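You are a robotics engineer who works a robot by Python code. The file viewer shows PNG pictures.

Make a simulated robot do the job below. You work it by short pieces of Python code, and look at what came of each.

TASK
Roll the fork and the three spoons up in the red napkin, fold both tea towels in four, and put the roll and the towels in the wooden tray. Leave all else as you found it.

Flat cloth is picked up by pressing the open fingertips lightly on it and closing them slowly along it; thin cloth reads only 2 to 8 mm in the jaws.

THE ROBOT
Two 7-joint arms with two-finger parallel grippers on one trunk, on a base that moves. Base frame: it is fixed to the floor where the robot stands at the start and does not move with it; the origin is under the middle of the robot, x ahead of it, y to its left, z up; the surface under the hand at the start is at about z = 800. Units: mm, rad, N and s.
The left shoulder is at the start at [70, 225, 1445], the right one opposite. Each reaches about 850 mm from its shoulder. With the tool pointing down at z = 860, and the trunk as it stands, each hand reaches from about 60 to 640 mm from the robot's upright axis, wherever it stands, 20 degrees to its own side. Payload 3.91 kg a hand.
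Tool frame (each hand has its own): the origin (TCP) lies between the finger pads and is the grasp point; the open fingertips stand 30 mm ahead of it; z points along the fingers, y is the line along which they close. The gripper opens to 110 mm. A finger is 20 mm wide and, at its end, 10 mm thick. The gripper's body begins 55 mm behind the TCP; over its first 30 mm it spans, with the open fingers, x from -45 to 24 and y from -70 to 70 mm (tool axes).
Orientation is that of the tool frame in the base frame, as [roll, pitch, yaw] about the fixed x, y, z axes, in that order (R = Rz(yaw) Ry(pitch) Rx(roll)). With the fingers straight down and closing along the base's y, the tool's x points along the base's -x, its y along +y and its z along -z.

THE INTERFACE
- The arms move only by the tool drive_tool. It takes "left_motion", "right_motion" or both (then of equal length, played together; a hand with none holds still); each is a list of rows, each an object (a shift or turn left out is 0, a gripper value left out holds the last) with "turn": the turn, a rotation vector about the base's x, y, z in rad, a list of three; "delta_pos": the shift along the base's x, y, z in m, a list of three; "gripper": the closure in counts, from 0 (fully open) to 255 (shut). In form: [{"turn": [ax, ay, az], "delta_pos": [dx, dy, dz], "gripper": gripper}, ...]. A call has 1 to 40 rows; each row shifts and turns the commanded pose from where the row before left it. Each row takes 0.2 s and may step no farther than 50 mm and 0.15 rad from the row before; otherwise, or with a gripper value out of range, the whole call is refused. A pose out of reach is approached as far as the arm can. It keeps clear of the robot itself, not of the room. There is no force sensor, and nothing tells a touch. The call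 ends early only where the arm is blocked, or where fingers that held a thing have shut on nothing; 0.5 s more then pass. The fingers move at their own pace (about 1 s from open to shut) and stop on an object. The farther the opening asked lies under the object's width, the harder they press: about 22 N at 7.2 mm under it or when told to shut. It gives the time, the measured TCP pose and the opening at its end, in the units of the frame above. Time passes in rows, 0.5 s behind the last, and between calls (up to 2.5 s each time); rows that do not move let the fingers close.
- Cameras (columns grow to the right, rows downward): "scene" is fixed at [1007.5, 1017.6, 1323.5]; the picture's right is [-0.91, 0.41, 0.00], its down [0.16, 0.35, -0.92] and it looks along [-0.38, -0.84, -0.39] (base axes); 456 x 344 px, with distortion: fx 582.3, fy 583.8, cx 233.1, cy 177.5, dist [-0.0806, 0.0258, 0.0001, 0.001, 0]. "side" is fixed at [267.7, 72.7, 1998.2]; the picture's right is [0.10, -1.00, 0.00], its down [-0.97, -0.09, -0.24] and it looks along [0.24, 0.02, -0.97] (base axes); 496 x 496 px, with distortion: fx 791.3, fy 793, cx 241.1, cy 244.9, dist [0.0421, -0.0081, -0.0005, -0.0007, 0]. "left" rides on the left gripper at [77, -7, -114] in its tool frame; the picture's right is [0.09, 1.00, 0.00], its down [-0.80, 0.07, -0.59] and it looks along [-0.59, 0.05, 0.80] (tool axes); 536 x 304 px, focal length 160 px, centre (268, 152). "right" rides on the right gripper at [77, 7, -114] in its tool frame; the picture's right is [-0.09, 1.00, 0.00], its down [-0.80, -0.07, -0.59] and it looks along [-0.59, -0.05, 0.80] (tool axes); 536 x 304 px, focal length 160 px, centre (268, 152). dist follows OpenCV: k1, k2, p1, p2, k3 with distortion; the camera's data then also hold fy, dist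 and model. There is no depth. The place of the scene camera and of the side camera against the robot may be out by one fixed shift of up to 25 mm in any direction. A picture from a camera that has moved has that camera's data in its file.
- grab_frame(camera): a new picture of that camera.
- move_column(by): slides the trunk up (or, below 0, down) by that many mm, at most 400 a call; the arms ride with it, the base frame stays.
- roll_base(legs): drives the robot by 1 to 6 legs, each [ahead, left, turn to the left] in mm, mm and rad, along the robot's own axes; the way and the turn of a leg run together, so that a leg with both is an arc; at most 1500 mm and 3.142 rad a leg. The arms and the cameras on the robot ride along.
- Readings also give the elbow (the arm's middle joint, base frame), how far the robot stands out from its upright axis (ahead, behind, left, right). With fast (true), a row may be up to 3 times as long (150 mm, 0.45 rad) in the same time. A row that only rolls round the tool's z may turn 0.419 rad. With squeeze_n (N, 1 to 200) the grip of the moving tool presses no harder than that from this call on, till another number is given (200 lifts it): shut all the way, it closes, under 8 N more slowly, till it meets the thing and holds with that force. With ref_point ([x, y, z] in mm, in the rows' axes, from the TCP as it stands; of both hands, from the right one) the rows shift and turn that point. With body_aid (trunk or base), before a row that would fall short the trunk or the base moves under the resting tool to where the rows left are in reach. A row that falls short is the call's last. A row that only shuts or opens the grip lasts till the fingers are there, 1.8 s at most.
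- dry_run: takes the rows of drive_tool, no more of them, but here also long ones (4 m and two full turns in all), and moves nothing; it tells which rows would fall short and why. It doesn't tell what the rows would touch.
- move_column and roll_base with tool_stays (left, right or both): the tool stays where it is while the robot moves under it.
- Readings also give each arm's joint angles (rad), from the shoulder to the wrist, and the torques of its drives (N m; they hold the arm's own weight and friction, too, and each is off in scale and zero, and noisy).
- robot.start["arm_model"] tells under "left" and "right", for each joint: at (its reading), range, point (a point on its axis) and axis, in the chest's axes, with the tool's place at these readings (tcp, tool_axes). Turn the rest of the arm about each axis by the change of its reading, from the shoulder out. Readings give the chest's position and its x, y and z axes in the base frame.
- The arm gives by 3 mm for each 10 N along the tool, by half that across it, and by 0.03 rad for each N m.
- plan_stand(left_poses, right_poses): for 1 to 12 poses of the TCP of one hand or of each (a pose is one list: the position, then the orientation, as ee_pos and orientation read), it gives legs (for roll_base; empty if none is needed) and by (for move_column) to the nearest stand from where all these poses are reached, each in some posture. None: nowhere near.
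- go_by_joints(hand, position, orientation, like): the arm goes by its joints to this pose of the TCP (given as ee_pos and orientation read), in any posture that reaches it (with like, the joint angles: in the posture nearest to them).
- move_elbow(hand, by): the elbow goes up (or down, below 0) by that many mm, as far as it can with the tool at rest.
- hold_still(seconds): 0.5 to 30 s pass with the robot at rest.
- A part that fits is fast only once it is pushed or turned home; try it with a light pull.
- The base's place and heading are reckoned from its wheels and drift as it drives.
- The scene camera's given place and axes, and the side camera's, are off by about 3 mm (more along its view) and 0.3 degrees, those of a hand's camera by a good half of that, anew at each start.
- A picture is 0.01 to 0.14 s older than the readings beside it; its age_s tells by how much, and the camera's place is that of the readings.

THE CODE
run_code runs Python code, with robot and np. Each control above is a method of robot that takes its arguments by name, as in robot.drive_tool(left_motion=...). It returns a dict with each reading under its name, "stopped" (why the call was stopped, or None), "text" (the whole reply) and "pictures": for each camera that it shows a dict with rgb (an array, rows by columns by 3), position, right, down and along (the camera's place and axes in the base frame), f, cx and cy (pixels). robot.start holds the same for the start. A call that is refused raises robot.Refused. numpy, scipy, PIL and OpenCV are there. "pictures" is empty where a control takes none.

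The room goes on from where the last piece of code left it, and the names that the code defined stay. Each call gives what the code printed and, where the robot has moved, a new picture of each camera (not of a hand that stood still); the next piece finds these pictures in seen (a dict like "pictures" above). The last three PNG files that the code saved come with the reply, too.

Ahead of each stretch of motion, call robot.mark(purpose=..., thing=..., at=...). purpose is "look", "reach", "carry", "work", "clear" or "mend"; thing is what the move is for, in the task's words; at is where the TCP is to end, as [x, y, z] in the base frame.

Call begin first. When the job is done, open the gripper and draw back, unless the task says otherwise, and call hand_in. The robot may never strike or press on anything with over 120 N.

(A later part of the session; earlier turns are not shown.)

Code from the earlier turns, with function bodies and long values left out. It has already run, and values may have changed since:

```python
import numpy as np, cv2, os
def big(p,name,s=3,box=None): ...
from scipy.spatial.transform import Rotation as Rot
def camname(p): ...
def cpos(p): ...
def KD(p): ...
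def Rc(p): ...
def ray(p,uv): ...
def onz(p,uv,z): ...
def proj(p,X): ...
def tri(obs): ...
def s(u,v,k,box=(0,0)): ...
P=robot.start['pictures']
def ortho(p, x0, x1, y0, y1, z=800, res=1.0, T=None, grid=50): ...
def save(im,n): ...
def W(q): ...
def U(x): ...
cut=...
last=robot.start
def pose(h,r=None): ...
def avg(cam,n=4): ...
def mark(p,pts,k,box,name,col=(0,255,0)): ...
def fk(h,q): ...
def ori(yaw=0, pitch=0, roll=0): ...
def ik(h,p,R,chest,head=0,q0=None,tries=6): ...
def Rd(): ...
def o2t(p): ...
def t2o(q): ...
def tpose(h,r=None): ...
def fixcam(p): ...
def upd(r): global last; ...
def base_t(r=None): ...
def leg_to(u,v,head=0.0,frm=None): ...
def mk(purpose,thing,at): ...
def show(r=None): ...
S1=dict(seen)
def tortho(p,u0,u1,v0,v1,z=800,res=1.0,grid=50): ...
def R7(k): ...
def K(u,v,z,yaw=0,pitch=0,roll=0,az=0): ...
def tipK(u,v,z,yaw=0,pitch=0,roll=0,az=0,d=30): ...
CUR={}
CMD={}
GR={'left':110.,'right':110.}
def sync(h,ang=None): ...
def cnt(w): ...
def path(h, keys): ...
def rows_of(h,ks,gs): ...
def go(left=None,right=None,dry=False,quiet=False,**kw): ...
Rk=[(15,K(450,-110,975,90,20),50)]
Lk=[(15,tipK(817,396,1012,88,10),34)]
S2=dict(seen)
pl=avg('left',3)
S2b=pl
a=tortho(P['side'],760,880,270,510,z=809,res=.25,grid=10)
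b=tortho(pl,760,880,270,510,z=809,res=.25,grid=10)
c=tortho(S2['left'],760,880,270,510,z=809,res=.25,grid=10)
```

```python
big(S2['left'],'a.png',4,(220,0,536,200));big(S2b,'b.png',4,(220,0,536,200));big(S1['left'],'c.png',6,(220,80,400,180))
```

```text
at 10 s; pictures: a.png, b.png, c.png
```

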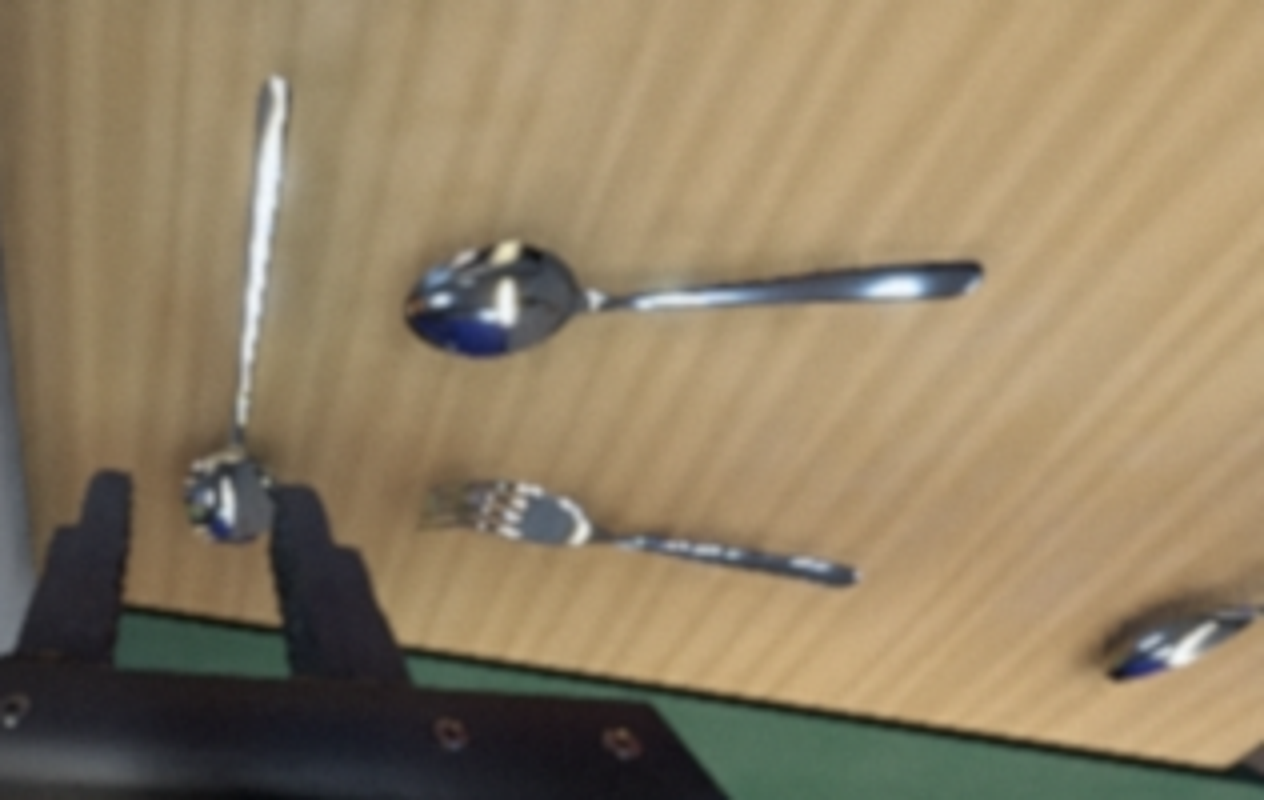

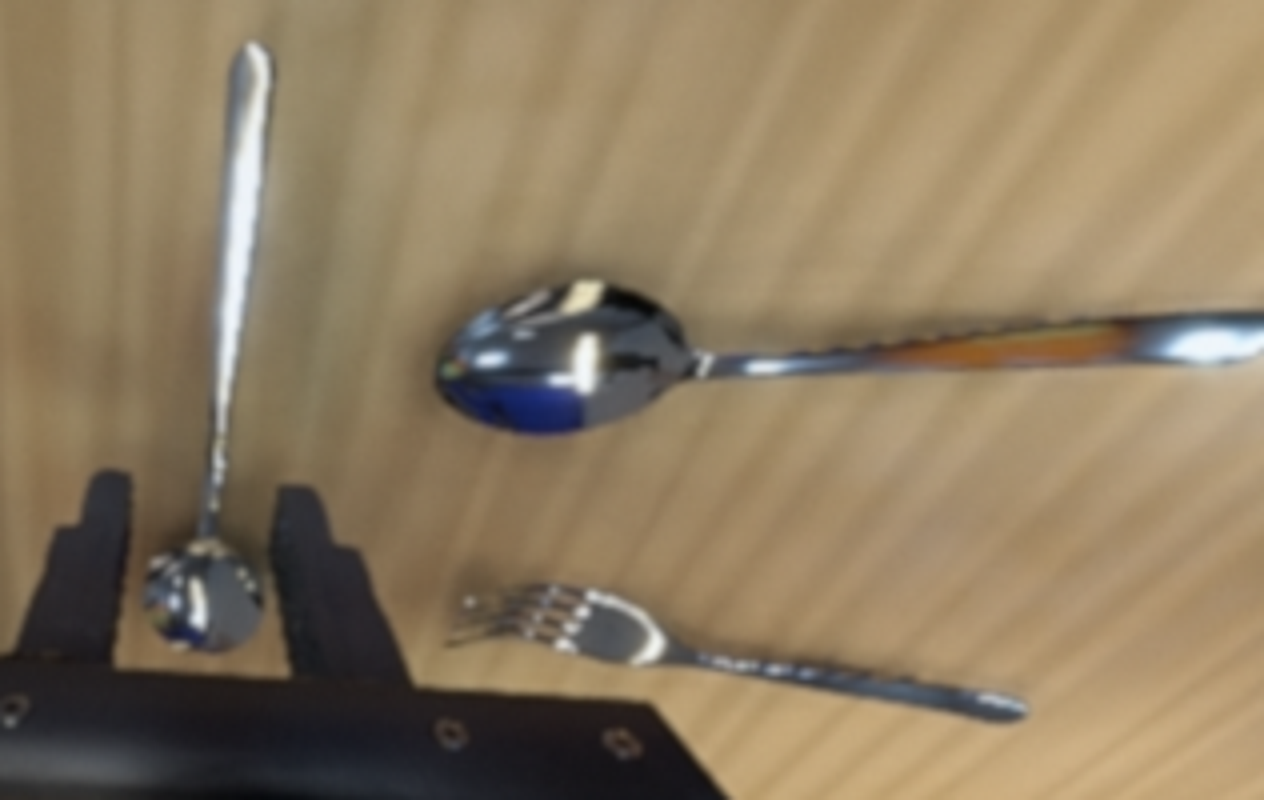

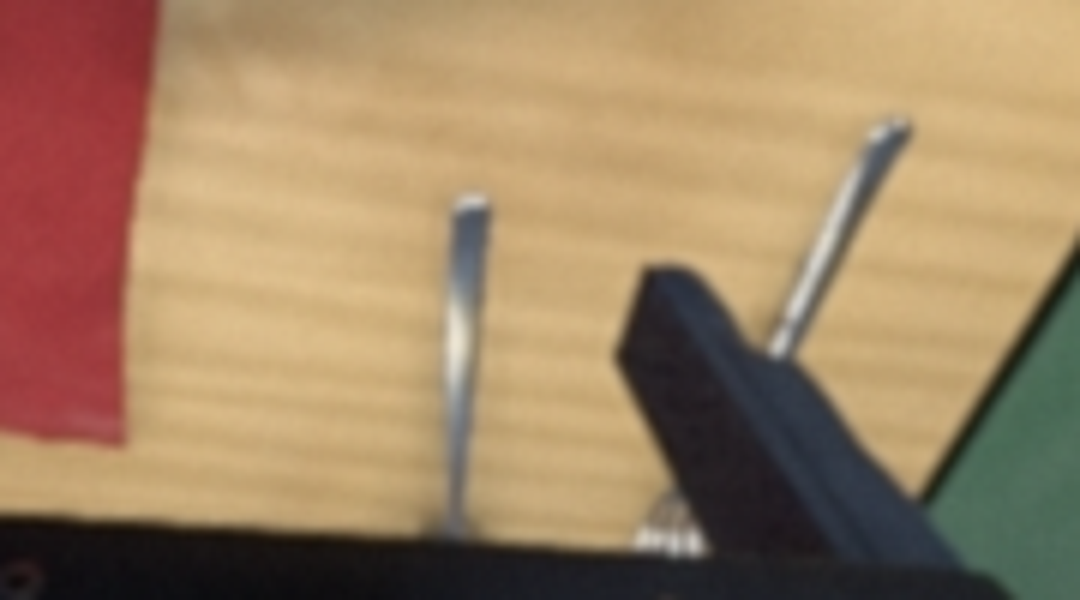

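```python
A,B,C=fixcam(S2['left']),fixcam(S2b),fixcam(S1['left'])
a=lambda u,v:(A,s(u,v,4,(220,0)));b=lambda u,v:(B,s(u,v,4,(220,0)));c=lambda u,v:(C,s(u,v,6,(220,80)))
for k,o in {'tab_end':[a(984,272),c(472,196)],'fork_end':[a(859,575),b(1029,711),c(897,118)],
 'tab_neck':[a(590,298),b(700,366),c(455,535)],'tab_tip':[a(405,310),b(435,375)],'soup_end':[a(276,75),b(253,40)],'soup_neck':[a(238,450),b(207,540)]}.items():
    X,e=tri(o);print(k,U(X),e)
    if k in cut:
        X,e=tri(o+[(P['side'],s(*cut[k][0],2.5)),(P['scene'],s(*cut[k][1],3))]);print('   all',U(X),e)
go([(6,tipK(816.5,400,806,88.5,7),26)],dry=True)
```

```text
tab_end [571.17 343.56 799.47] [array([-0.9,  2. ]), array([-1.3, -0. ])]
   all [571.37 342.58 799.58] [array([-0.4,  1.2]), array([-1.9,  0. ]), array([-1.7,  0.6]), array([-0.9, -0.2])]
fork_end [536.88 460.04 799.44] [array([0.3, 1. ]), array([-0.7,  0.6]), array([-1.7, -0.2])]
   all [537.85 459.18 800.08] [array([0.2, 0.7]), array([-0.5,  0.3]), array([-2.2,  0.4]), array([-1.2,  0.6]), array([-0.3, -0.3])]
tab_neck [695.4  359.73 812.83] [array([-0.1,  1.7]), array([-0.6,  0.7]), array([-1.4, -0.1])]
   all [695.29 358.91 814.06] [array([0.5, 1.3]), array([0.5, 0.3]), array([-1.6,  0.2]), array([-1.6,  1.3]), array([-1.9,  0.1])]
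tab_tip [759.99 365.26 822.38] [array([-0., -0.]), array([ 0., -0.])]
   all [757.69 366.55 812.27] [array([ 0.7, -0.3]), array([ 0.6, -1.2]), array([-1.3,  0.4]), array([-1.5, -0.1])]
soup_end [817.26 300.01 793.1 ] [array([ 0.1, -0.1]), array([-0.2,  0.2])]
   all [815.78 300.1  797.05] [array([ 1. , -0.2]), array([ 1. , -0.1]), array([-0.3,  0.3]), array([-1.6, -0.1])]
soup_neck [816.85 431.55 807.34] [array([-0.2, -0.1]), array([0.3, 0.1])]
   all [815.06 427.74 812.34] [array([ 0.7, -0.9]), array([ 1.2, -0.3]), array([-1.3, -0.2]), array([-2. , -0.4])]
left rows 6 max step 11.1 0.012
every row is in reach
at 10 s; pictures: scene, side
```

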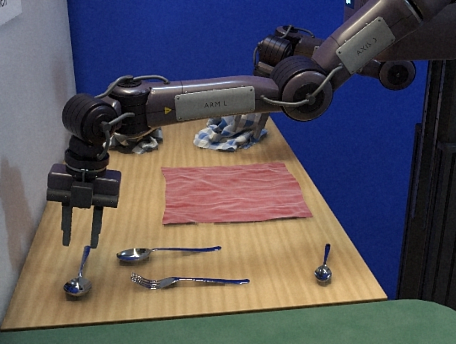

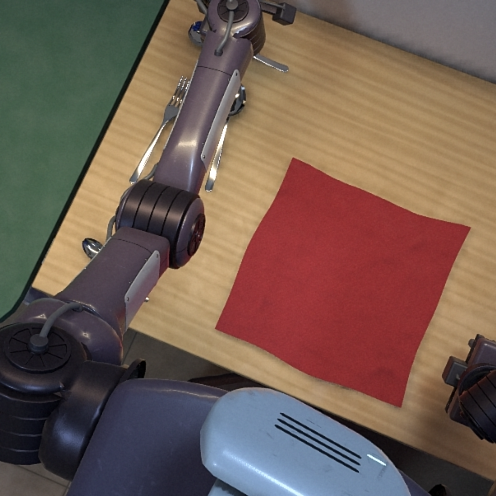

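```python
mk('reach','soup spoon',(813,396,832))
go([(6,tipK(817,396,802,89,7),28),(1,None,0)])
G1=dict(last['pictures']) if last['pictures'] else None
mk('carry','soup spoon',(477,128,840))
go([(4,tipK(790,385,850,89,7)),(10,tipK(520,160,865,90,7)),(4,tipK(478,127,835,90,7))])
```

```text
left at [814.2 396.  831.6] err [ 0.8 -0.  -0.2] rot [ 0.2 -0.  -0.2] w 5.9 q [ 0.93 -0.01  0.21  0.43  0.44 -1.19  1.  ] tq [18.71, -0.91, -0.58, 5.51, -0.27, 0.15, -0.03]
left at [474.4 126.4 864.7] err [ 0.1 -0.6 -0.1] rot [-0.1 -0.2 -0.3] w 5.9 q [ 0.25  0.26 -1.19  1.88  1.1  -1.81  1.68] tq [7.25, -4.07, 2.99, 6.15, -0.02, 0.12, -0.12]
at 18 s; pictures: scene, left, side
```

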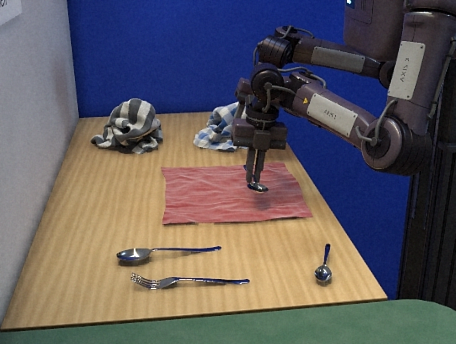

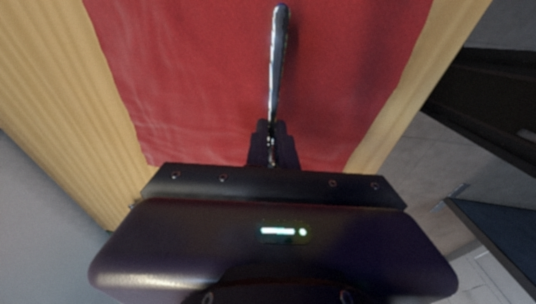

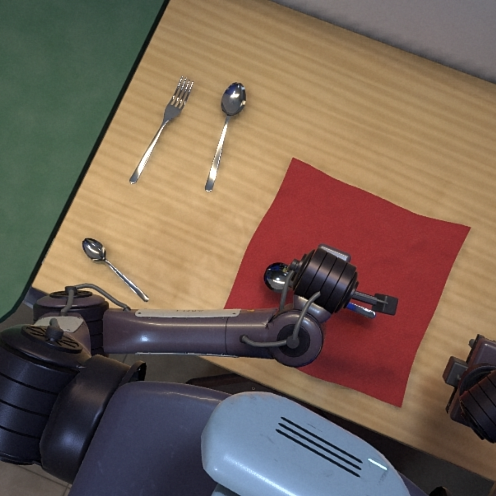

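```python
mk('carry','soup spoon',(479,107,835))
go([(6,tipK(483,107,805,90,7)),(1,None,22)])
mk('reach','tablespoon',(668,356,870))
go([(3,tipK(486,112,850,86,7)),(9,tipK(630,315,860,22,3),30),(4,tipK(666,355,835,7,0))])
pl=avg('left',3)
a=tortho(P['side'],550,780,310,490,z=806,res=.3,grid=10)
b=tortho(pl,550,780,310,490,z=806,res=.3,grid=10)
save(np.hstack([a,b]),'a.png')
```

```text
left at [479.7 105.6 834.5] err [ 0.3 -1.4 -0.3] rot [-0.  -0.1 -0.2] w 21.8 q [ 0.18  0.15 -1.13  1.74  1.09 -1.7   1.61] tq [7.54, -4.44, 2.01, 6.55, 0.03, 0.18, -0.09]
left rows 16 max step 36.7 0.157
Traceback (most recent call last):
  File "code17", line 5, in <module>
    go([(3,tipK(486,112,850,86,7)),(9,tipK(630,315,860,22,3),30),(4,tipK(666,355,835,7,0))])
    ~~^^^^^^^^^^^^^^^^^^^^^^^^^^^^^^^^^^^^^^^^^^^^^^^^^^^^^^^^^^^^^^^^^^^^^^^^^^^^^^^^^^^^^^
  File "code9", line 47, in go
    r=upd(robot.drive_tool(**args,**kw))
          ~~~~~~~~~~~~~~~~^^^^^^^^^^^^^
Refused: row 8 steps farther than a row can; nothing moved
at 20 s; pictures: scene, left, side
```

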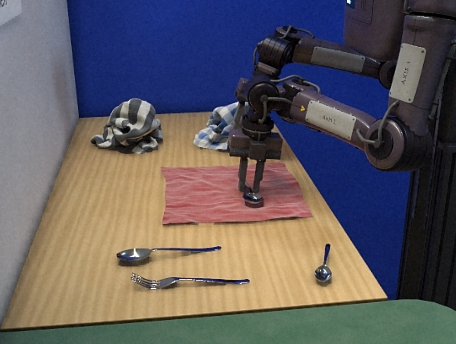

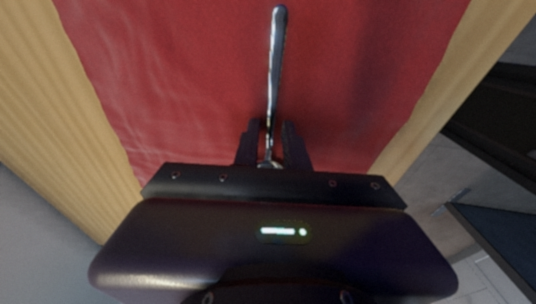

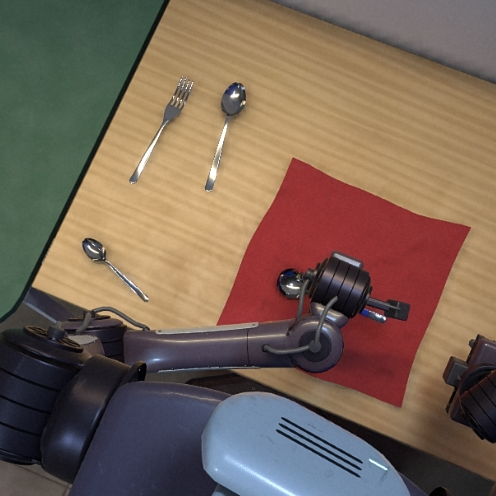

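```python
class Short(Exception): pass
def go(left=None,right=None,dry=False,check=True,**kw):
    keys={h:k for h,k in(('left',left),('right',right)) if k};f=1.0
    lim=3 if kw.get('fast') else 1
    while True:
        pl={h:path(h,[(int(np.ceil(q[0]*f-1e-6)),)+tuple(q[1:]) for q in k]) for h,k in keys.items()}
        n=max(len(v[0]) for v in pl.values());args={};ok=True
        for h,(ks,gs) in pl.items():
            while len(ks)<n: ks.append(ks[-1]);gs.append(gs[-1])
            rw=args[h+'_motion']=rows_of(h,ks,gs)
            if max(np.linalg.norm(r['delta_pos']) for r in rw)>.0495*lim or max(np.linalg.norm(r['turn']) for r in rw)>.149*lim: ok=False
        if ok: break
        f+=.04
    if f>1: print('stretched',round(f,2),'rows',n)
    if dry or check:
        tx=robot.dry_run(**{k:v[:40] for k,v in args.items()})['text']
        if dry: print(n,tx);return
        if 'every row' not in tx: raise Short(tx)
    for i in range(0,n,40):
        r=upd(robot.drive_tool(**{k:v[i:i+40] for k,v in args.items()},**kw))
        if r.get('stopped') or 'out of reach' in r['text']: break
    bad=r.get('stopped') or 'out of reach' in r['text']
    for h,(ks,gs) in pl.items():
        CUR[h]=ks[-1];CMD[h]=(ks[-1][:3].copy(),R7(ks[-1]));GR[h]=gs[-1]
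        p,R=tpose(h)
        print(h,'at',p.round(1),'err',(p-CMD[h][0]).round(1),'rot',np.degrees(Rot.from_matrix(R@CMD[h][1].T).as_rotvec()).round(1),'w',r[h+'_gripper_width'],'q',np.round(r[h+'_joint angles'],2),'tq',r[h+'_joint torques'])
    if bad: print(r['text']);raise Short('call ended early')
    return r
go([(3,tipK(486,112,850,86,7)),(10,tipK(630,315,860,22,3),30),(4,tipK(666,355,835,7,0))])
pl=avg('left',3)
a=tortho(P['side'],550,780,310,490,z=806,res=.3,grid=10)
b=tortho(pl,550,780,310,490,z=806,res=.3,grid=10)
save(np.hstack([a,b]),'a.png')
```

```text
left at [666.4 354.7 864.7] err [ 0.4 -0.3 -0.3] rot [-0.2  0.1 -0. ] w 30.0 q [ 0.34 -0.06  0.22  1.42 -0.61 -1.78  0.53] tq [12.9, -0.03, -1.18, 7.17, 0.05, 0.1, -0.04]
at 25 s; pictures: scene, left, side, a.png
```

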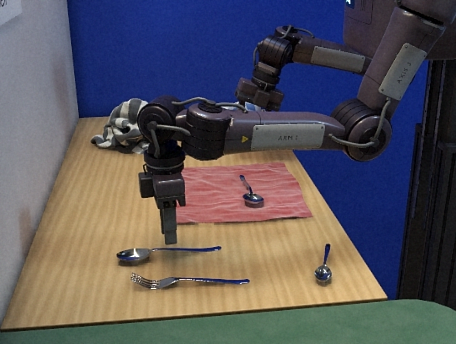

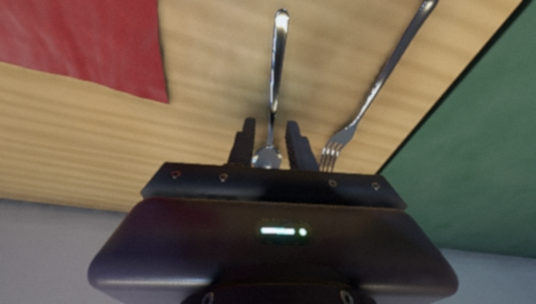

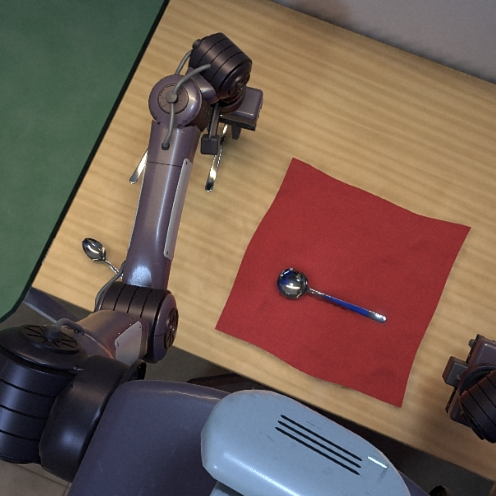

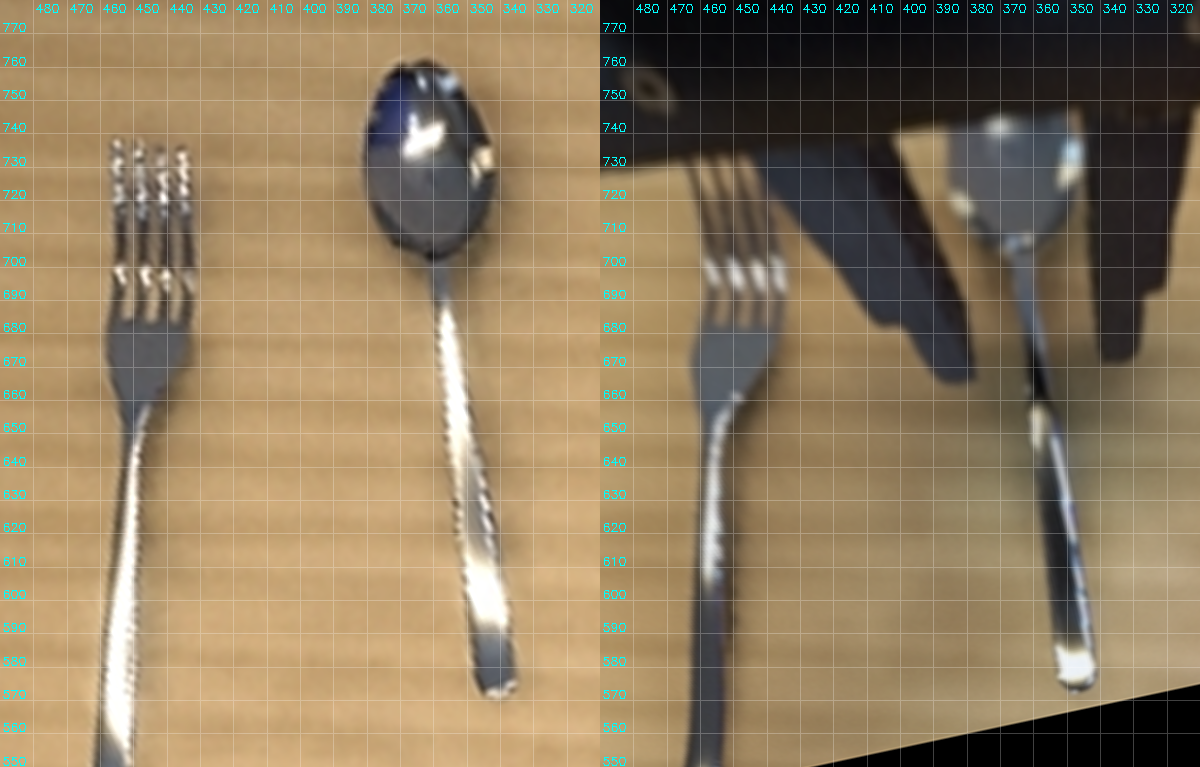

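```python
S3=dict(seen)
save(tortho(S3['side'],420,540,-20,220,z=811,res=.25,grid=10),'a.png')
mk('reach','tablespoon',(668,358,835))
go([(5,tipK(668,358,805,7,0),26),(1,None,0)])
mk('carry','tablespoon',(483,105,870))
go([(3,tipK(660,350,848,12,0)),(10,tipK(505,135,862,80,0)),(4,tipK(483,104,842,90,0))])
pl=avg('left',3);big(pl,'b.png',5,(170,0,380,190));big(avg('scene',3),'c.png',8,(200,140,320,230))
```

```text
left at [668.7 357.9 834.4] err [ 0.7 -0.1 -0.6] rot [-0.2  0.1 -0. ] w 6.3 q [ 0.34 -0.01  0.18  1.34 -0.59 -1.69  0.55] tq [13.35, 0.46, -0.34, 7.11, 0.01, 0.08, -0.11]
stretched 1.04 rows 20
left at [482.9 102.4 872. ] err [-0.1 -1.6  0. ] rot [-0.  -0.2 -0.2] w 6.3 q [-0.01  0.01 -0.71  1.85  0.01 -1.84  2.27] tq [6.87, -5.65, 0.43, 7.25, 0.07, 0.11, -0.17]
at 31 s; pictures: scene, left, side, a.png, b.png, c.png
```

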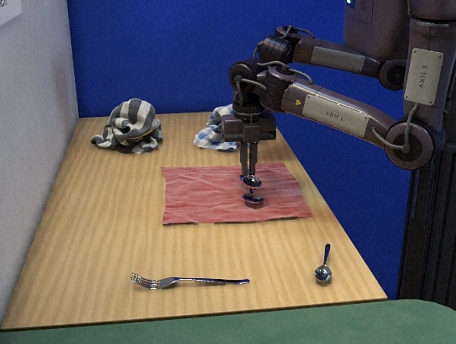

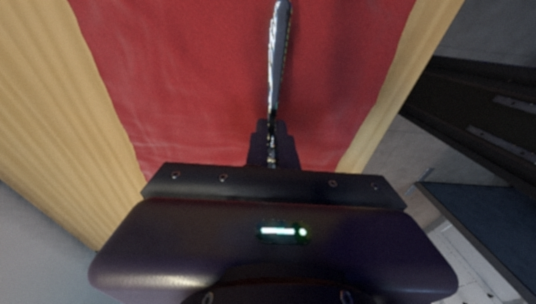

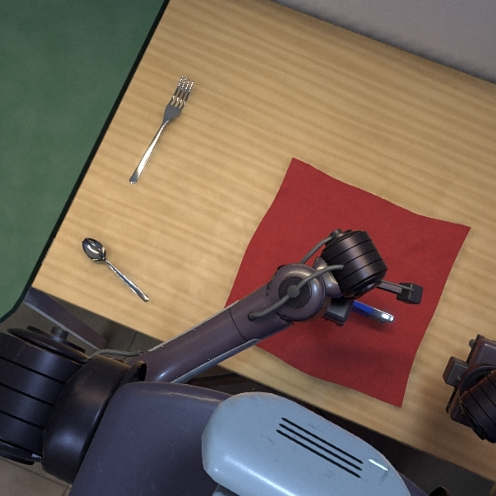

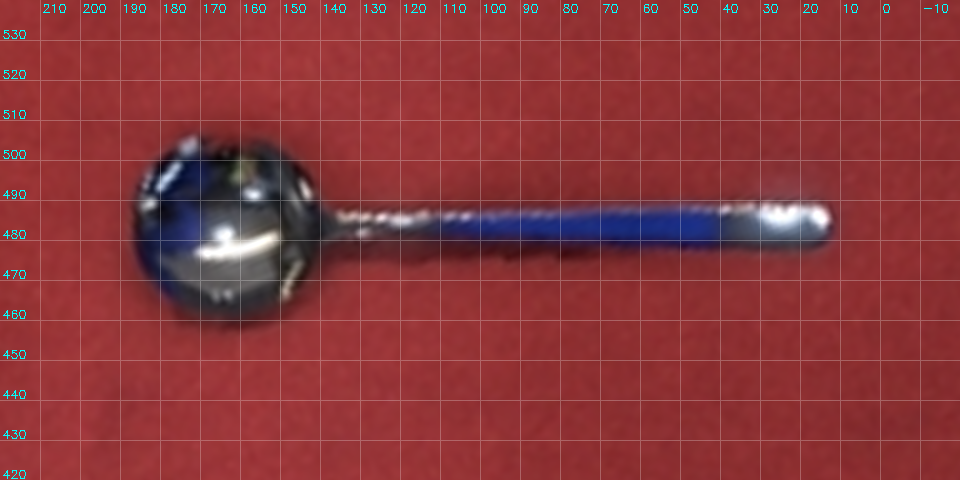

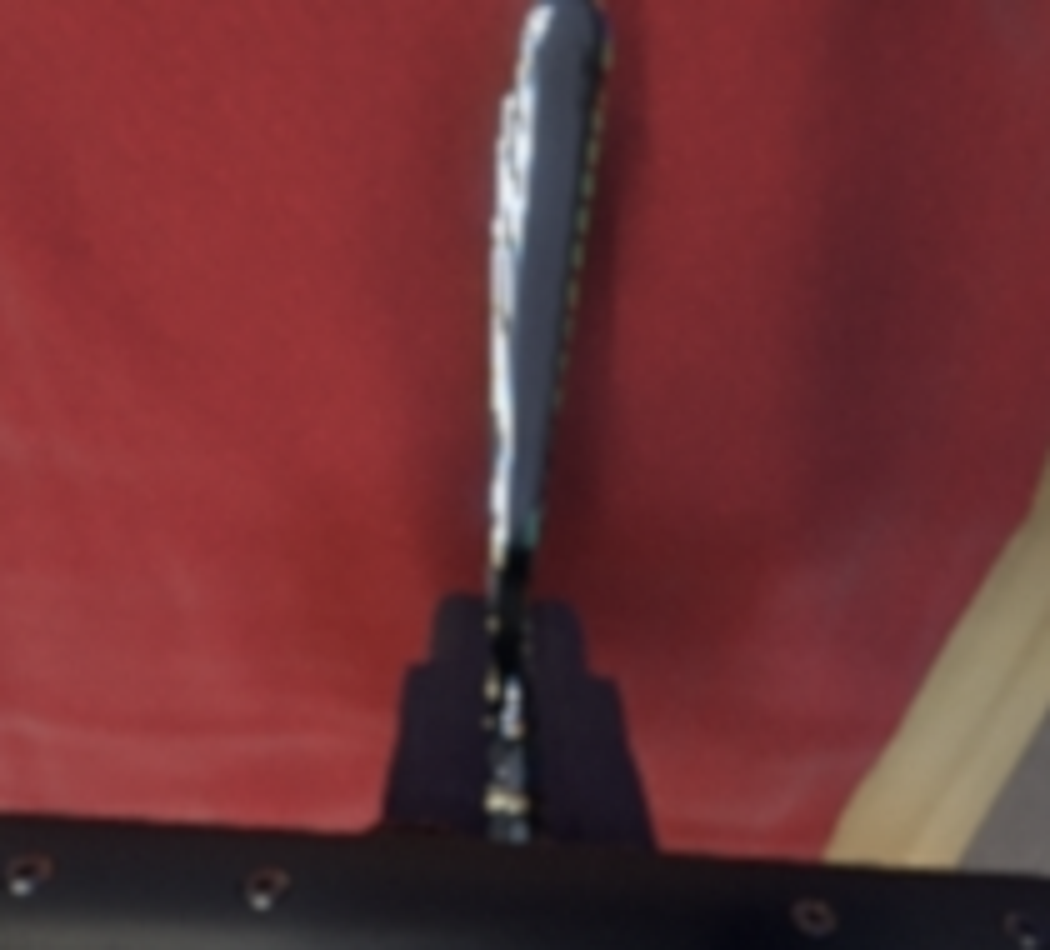

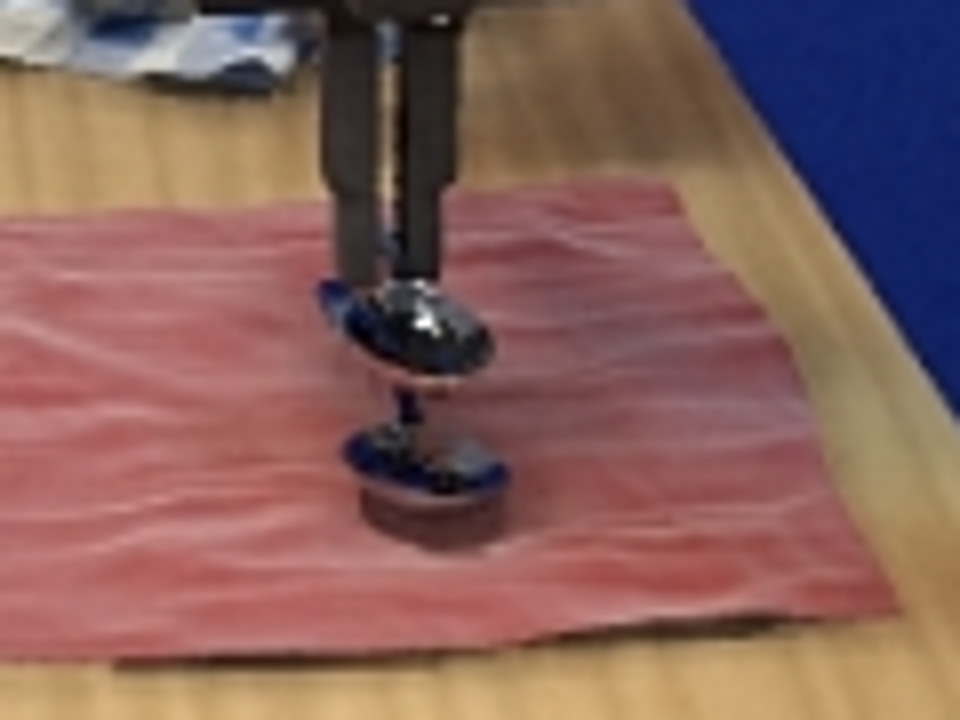

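```python
mk('carry','tablespoon',(486,103,846))
go([(5,tipK(483,103,816,90,-5)),(1,None,20)])
mk('reach','fork',(630,454,865))
go([(3,tipK(484,110,858,86,0)),(10,tipK(600,410,868,12,3),28),(4,tipK(630,454,835,-4,0))])
pl=avg('left',3);S4=avg('side',3)
a=tortho(P['side'],520,750,400,500,z=806,res=.3,grid=10)
b=tortho(pl,520,750,400,500,z=806,res=.3,grid=10)
save(np.hstack([a,b]),'a.png');save(tortho(S4,420,540,-20,220,z=811,res=.25,grid=10),'b.png');big(avg('scene',3),'c.png',8,(200,140,320,230))
```

```text
left at [486.1 102.1 845.3] err [ 0.4 -0.9 -0.6] rot [ 0.3 -0.1 -0.2] w 20.4 q [-0.01 -0.05 -0.65  1.74  0.01 -1.83  2.2 ] tq [6.78, -5.54, -0.5, 7.26, -0.02, 0.02, -0.06]
stretched 1.12 rows 21
Traceback (most recent call last):
  File "code20", line 5, in <module>
    go([(3,tipK(484,110,858,86,0)),(10,tipK(600,410,868,12,3),28),(4,tipK(630,454,835,-4,0))])
    ~~^^^^^^^^^^^^^^^^^^^^^^^^^^^^^^^^^^^^^^^^^^^^^^^^^^^^^^^^^^^^^^^^^^^^^^^^^^^^^^^^^^^^^^^^
  File "code18", line 19, in go
    if 'every row' not in tx: raise Short(tx)
                              ^^^^^^^^^^^^^^^
Short: left hand would fall short: row 15, 16, 17, 18, 19, 20, 21 (row 15: the arm would meet the robot's body; short by 25.0 mm and 0.105 rad; another posture of the arm reaches the last pose; with body_aid the robot looks for a place from which the rows are in reach)
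at 33 s; pictures: scene, left, side
```

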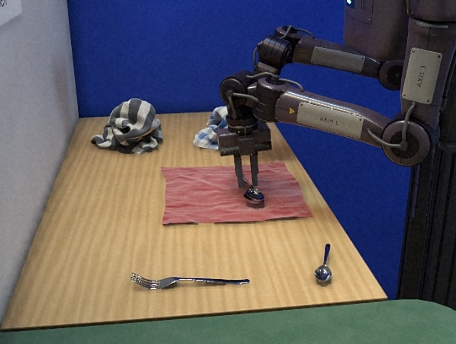

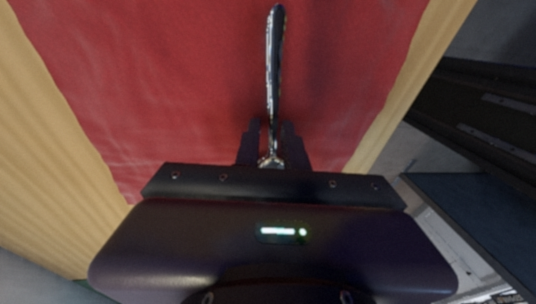

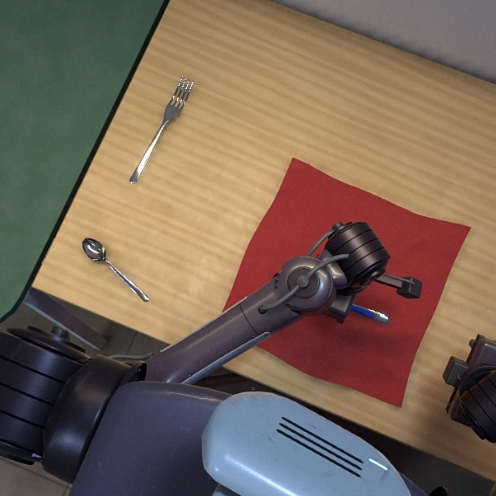

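```python
go([(3,tipK(484,110,858,86,0)),(11,tipK(600,410,868,14,10),28),(4,tipK(630,454,835,0,10,0,-4))])
pl=avg('left',3);S4=avg('side',3)
a=tortho(P['side'],520,750,400,500,z=806,res=.3,grid=10)
b=tortho(pl,520,750,400,500,z=806,res=.3,grid=10)
save(np.hstack([a,b]),'a.png');save(tortho(S4,420,540,-20,220,z=811,res=.25,grid=10),'b.png');big(avg('scene',3),'c.png',8,(200,140,320,230))
```

```text
Traceback (most recent call last):
  File "code21", line 2, in <module>
    go([(3,tipK(484,110,858,86,0)),(11,tipK(600,410,868,14,10),28),(4,tipK(630,454,835,0,10,0,-4))])
    ~~^^^^^^^^^^^^^^^^^^^^^^^^^^^^^^^^^^^^^^^^^^^^^^^^^^^^^^^^^^^^^^^^^^^^^^^^^^^^^^^^^^^^^^^^^^^^^^
  File "code18", line 19, in go
    if 'every row' not in tx: raise Short(tx)
                              ^^^^^^^^^^^^^^^
Short: left hand would fall short: row 14, 15, 16, 17, 18 (row 14: the arm would meet the robot's body; short by 16.0 mm and 0.07 rad; another posture of the arm reaches the last pose; with body_aid the robot looks for a place from which the rows are in reach)
at 33 s; pictures: scene, side
```

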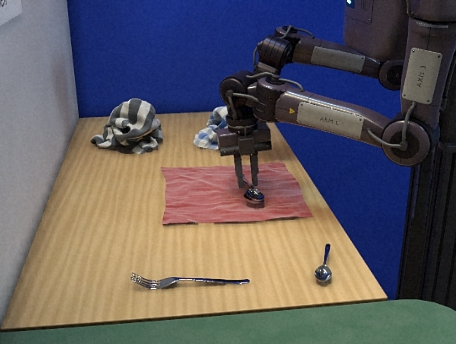

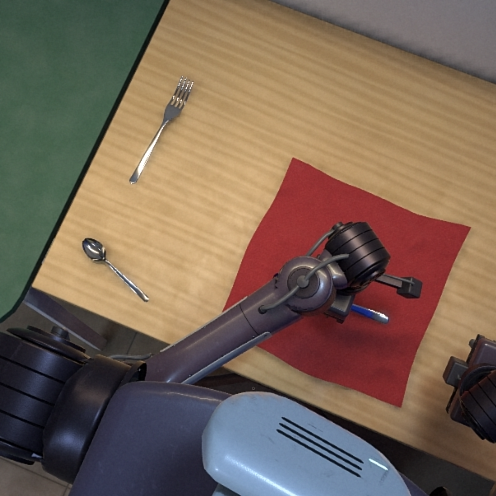

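```python
r=upd(robot.move_column(by=75));sync('left');sync('right')
go([(11,tipK(600,410,872,14,6),28),(4,tipK(630,454,835,0,6,0,-4))])
pl=avg('left',3);S4=avg('side',3)
a=tortho(P['side'],520,750,400,500,z=806,res=.3,grid=10)
b=tortho(pl,520,750,400,500,z=806,res=.3,grid=10)
save(np.hstack([a,b]),'a.png');save(tortho(S4,420,540,-20,220,z=811,res=.25,grid=10),'b.png');big(avg('scene',3),'c.png',8,(200,140,320,230))
```

```text
left at [626.4 455.8 864.9] err [-0.5  1.6  0.1] rot [ 0.   0.2 -0.1] w 28.1 q [ 0.19  0.12  0.36  1.37 -0.85 -1.45  0.4 ] tq [10.56, 3.97, 0.28, 6.87, 0.19, 0.23, -0.05]
at 38 s; pictures: scene, right, left, side, a.png, b.png, c.png
```

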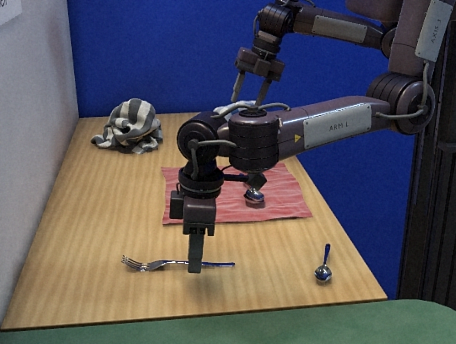

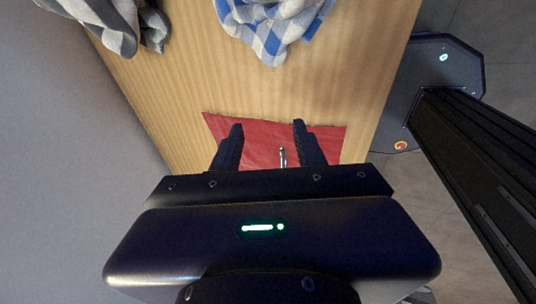

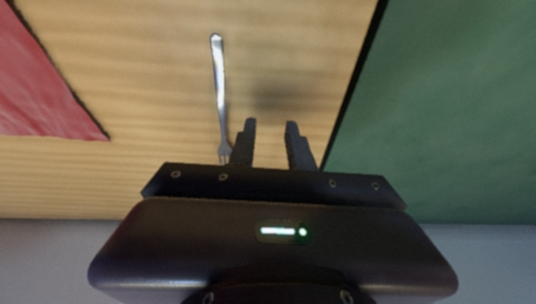

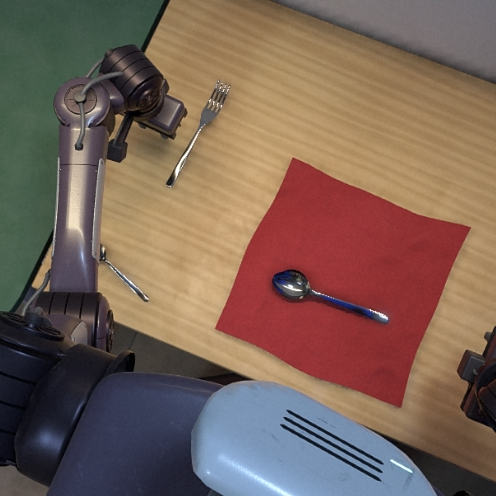

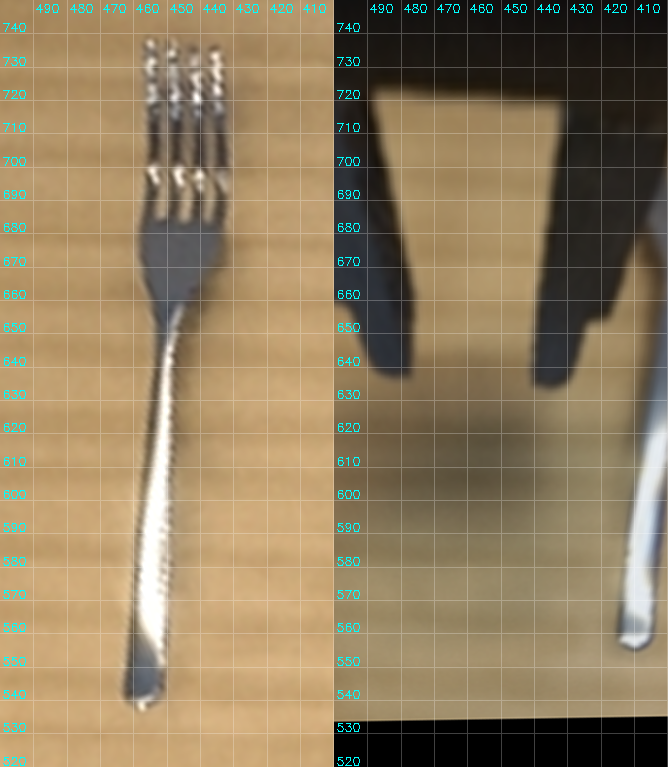

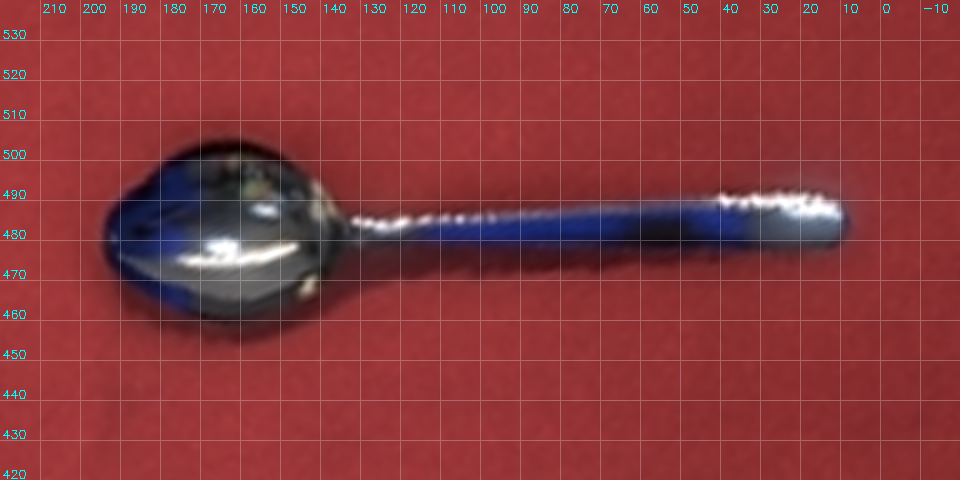

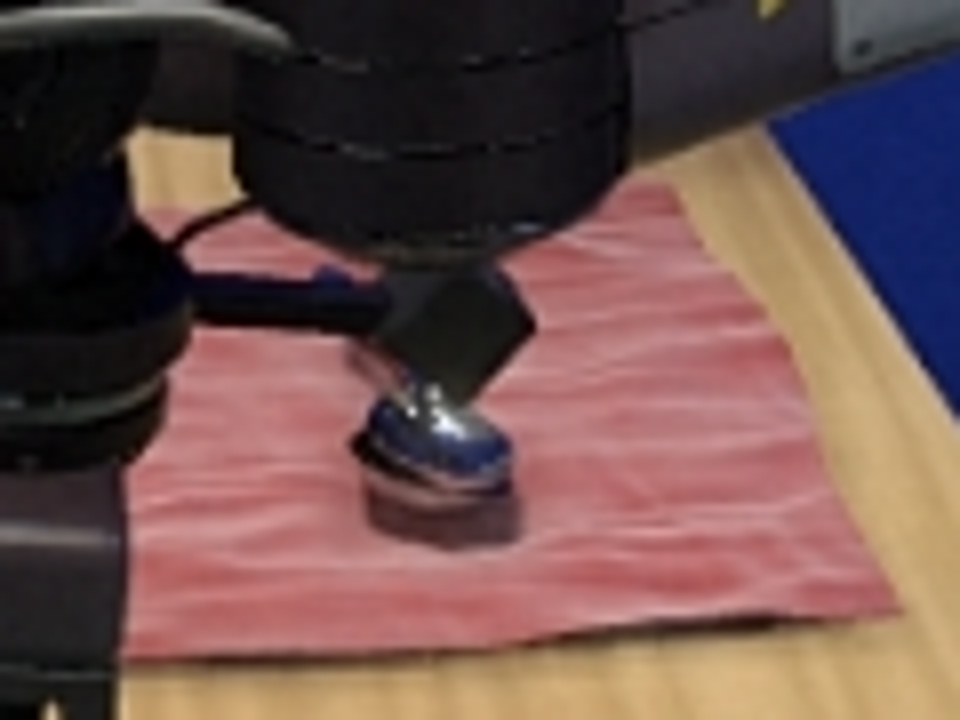

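```python
S5=avg('side',3)
a=tortho(S5,540,770,350,450,z=806,res=.3,grid=10)
b=tortho(pl,540,770,350,450,z=806,res=.3,grid=10)
c=tortho(S5,340,470,340,520,z=806,res=.3,grid=10)
save(np.hstack([a,b]),'a.png');save(c,'b.png');save(tortho(P['side'],340,470,340,520,z=806,res=.3,grid=10),'c.png')
```

```text
at 38 s; pictures: a.png, b.png, c.png
```

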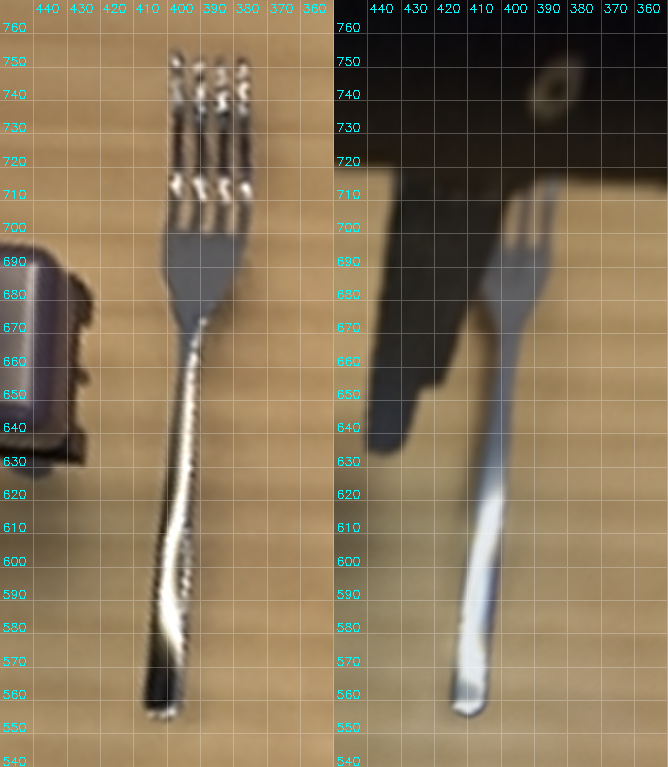

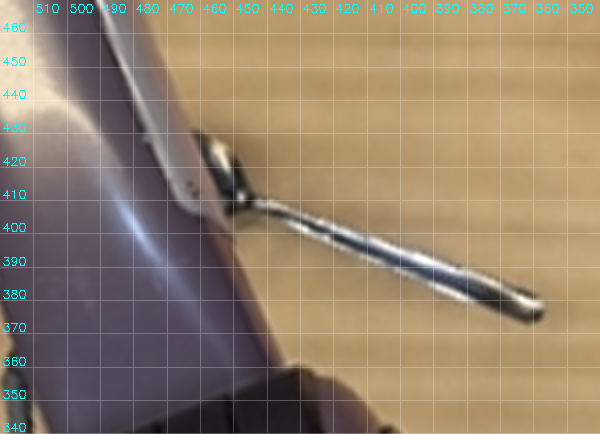

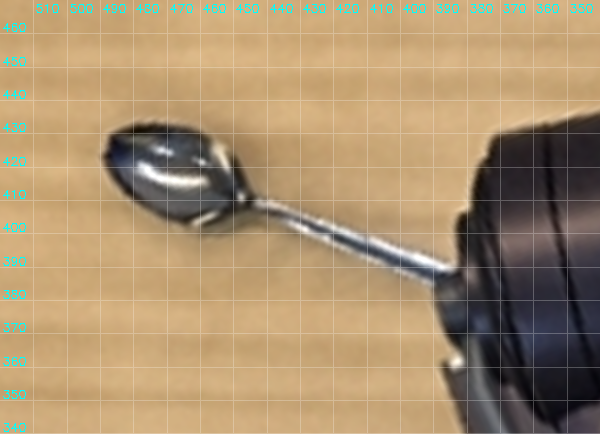

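```python
mk('reach','fork',(642,399,832))
go([(4,tipK(642,405,826,0,6,0,-4.5)),(4,tipK(645,399,802,0,6,0,-4.5),28),(1,None,0)])
assert last['left_gripper_width']>3
mk('carry','fork',(471,104,870))
go([(3,tipK(638,392,845,0,6,0,-10)),(11,tipK(495,140,862,0,2,0,-86)),(4,tipK(470,104,842,0,-1,0,-95))])
pl=avg('left',3);big(pl,'b.png',5,(170,0,380,190));big(avg('scene',3),'c.png',8,(200,140,320,230))
```

```text
left at [642.2 400.7 832. ] err [0.3 1.4 0.2] rot [ 0.1  0.4 -0. ] w 7.0 q [ 0.2   0.15  0.13  1.27 -0.7  -1.34  0.46] tq [11.7, 2.91, 1.23, 7.01, 0.04, 0.11, -0.11]
stretched 1.04 rows 21
left at [470.  103.9 872.2] err [0.  0.4 0.2] rot [ 0.2 -0.1  0.3] w 7.0 q [-0.04 -0.   -0.59  1.67 -0.61 -1.66 -0.46] tq [6.77, -5.09, -0.57, 7.18, 0.1, 0.09, -0.08]
at 46 s; pictures: scene, left, side, b.png, c.png
```

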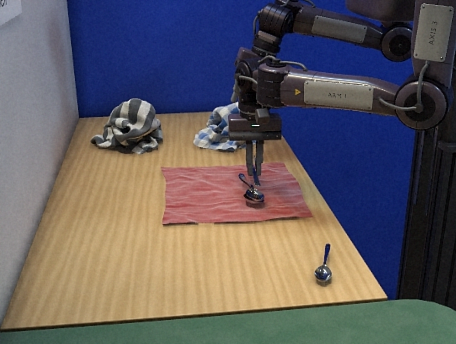

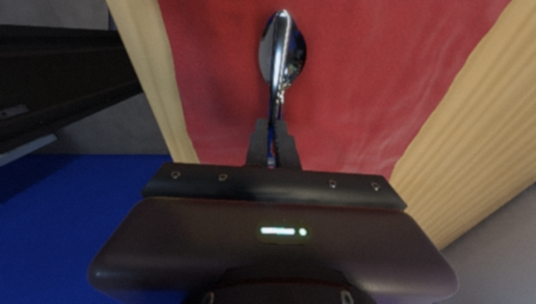

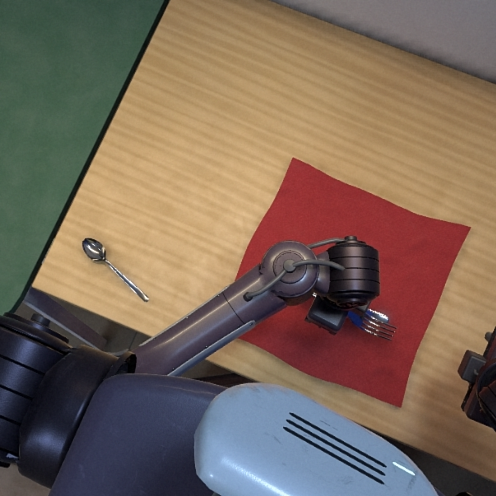

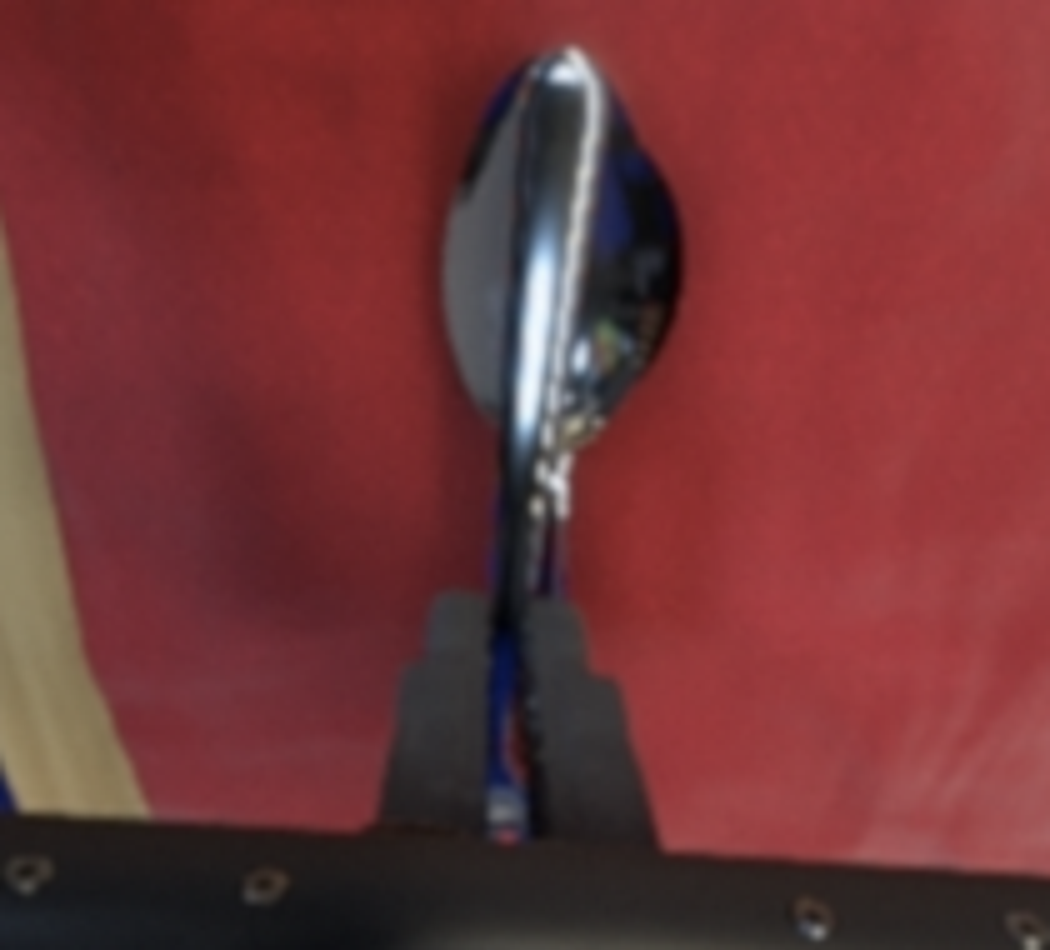

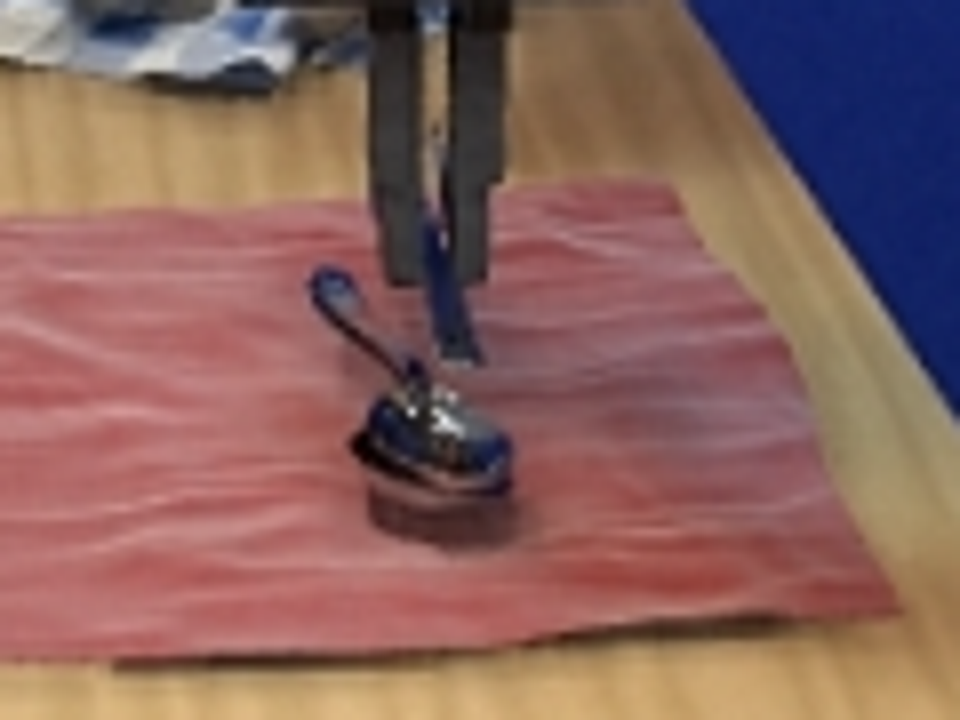

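```python
mk('carry','fork',(471,104,852))
go([(4,tipK(471,104,822,0,-1,0,-95)),(1,None,18)])
mk('reach','teaspoon',(401,429,862))
go([(3,tipK(468,112,862,0,0,0,-96)),(8,tipK(410,395,865,0,0,0,-109),26),(4,tipK(401,428,830,0,0,0,-111))])
pl=avg('left',3);S4=avg('side',3)
a=tortho(P['side'],340,470,340,520,z=806,res=.3,grid=10)
b=tortho(pl,340,470,340,520,z=806,res=.3,grid=10)
save(np.hstack([a,b]),'a.png');save(tortho(S4,420,540,-20,220,z=811,res=.25,grid=10),'b.png');big(avg('scene',3),'c.png',8,(200,140,320,230))
```

```text
left at [470.9 104.5 853. ] err [-0.1  1.   1. ] rot [0.2 0.  0.2] w 17.8 q [-0.02  0.02 -0.62  1.61 -0.59 -1.59 -0.44] tq [5.95, -5.37, 0.2, 6.66, 0.04, -0.05, -0.1]
left at [401.1 428.7 860.6] err [0.1 0.7 0.6] rot [0.2 0.  0. ] w 25.9 q [-0.5  -0.16  0.22  2.04  0.54 -1.51 -2.75] tq [0.45, 0.79, 0.33, 6.91, 0.03, -0.03, -0.1]
at 53 s; pictures: scene, left, side, a.png, b.png, c.png
```

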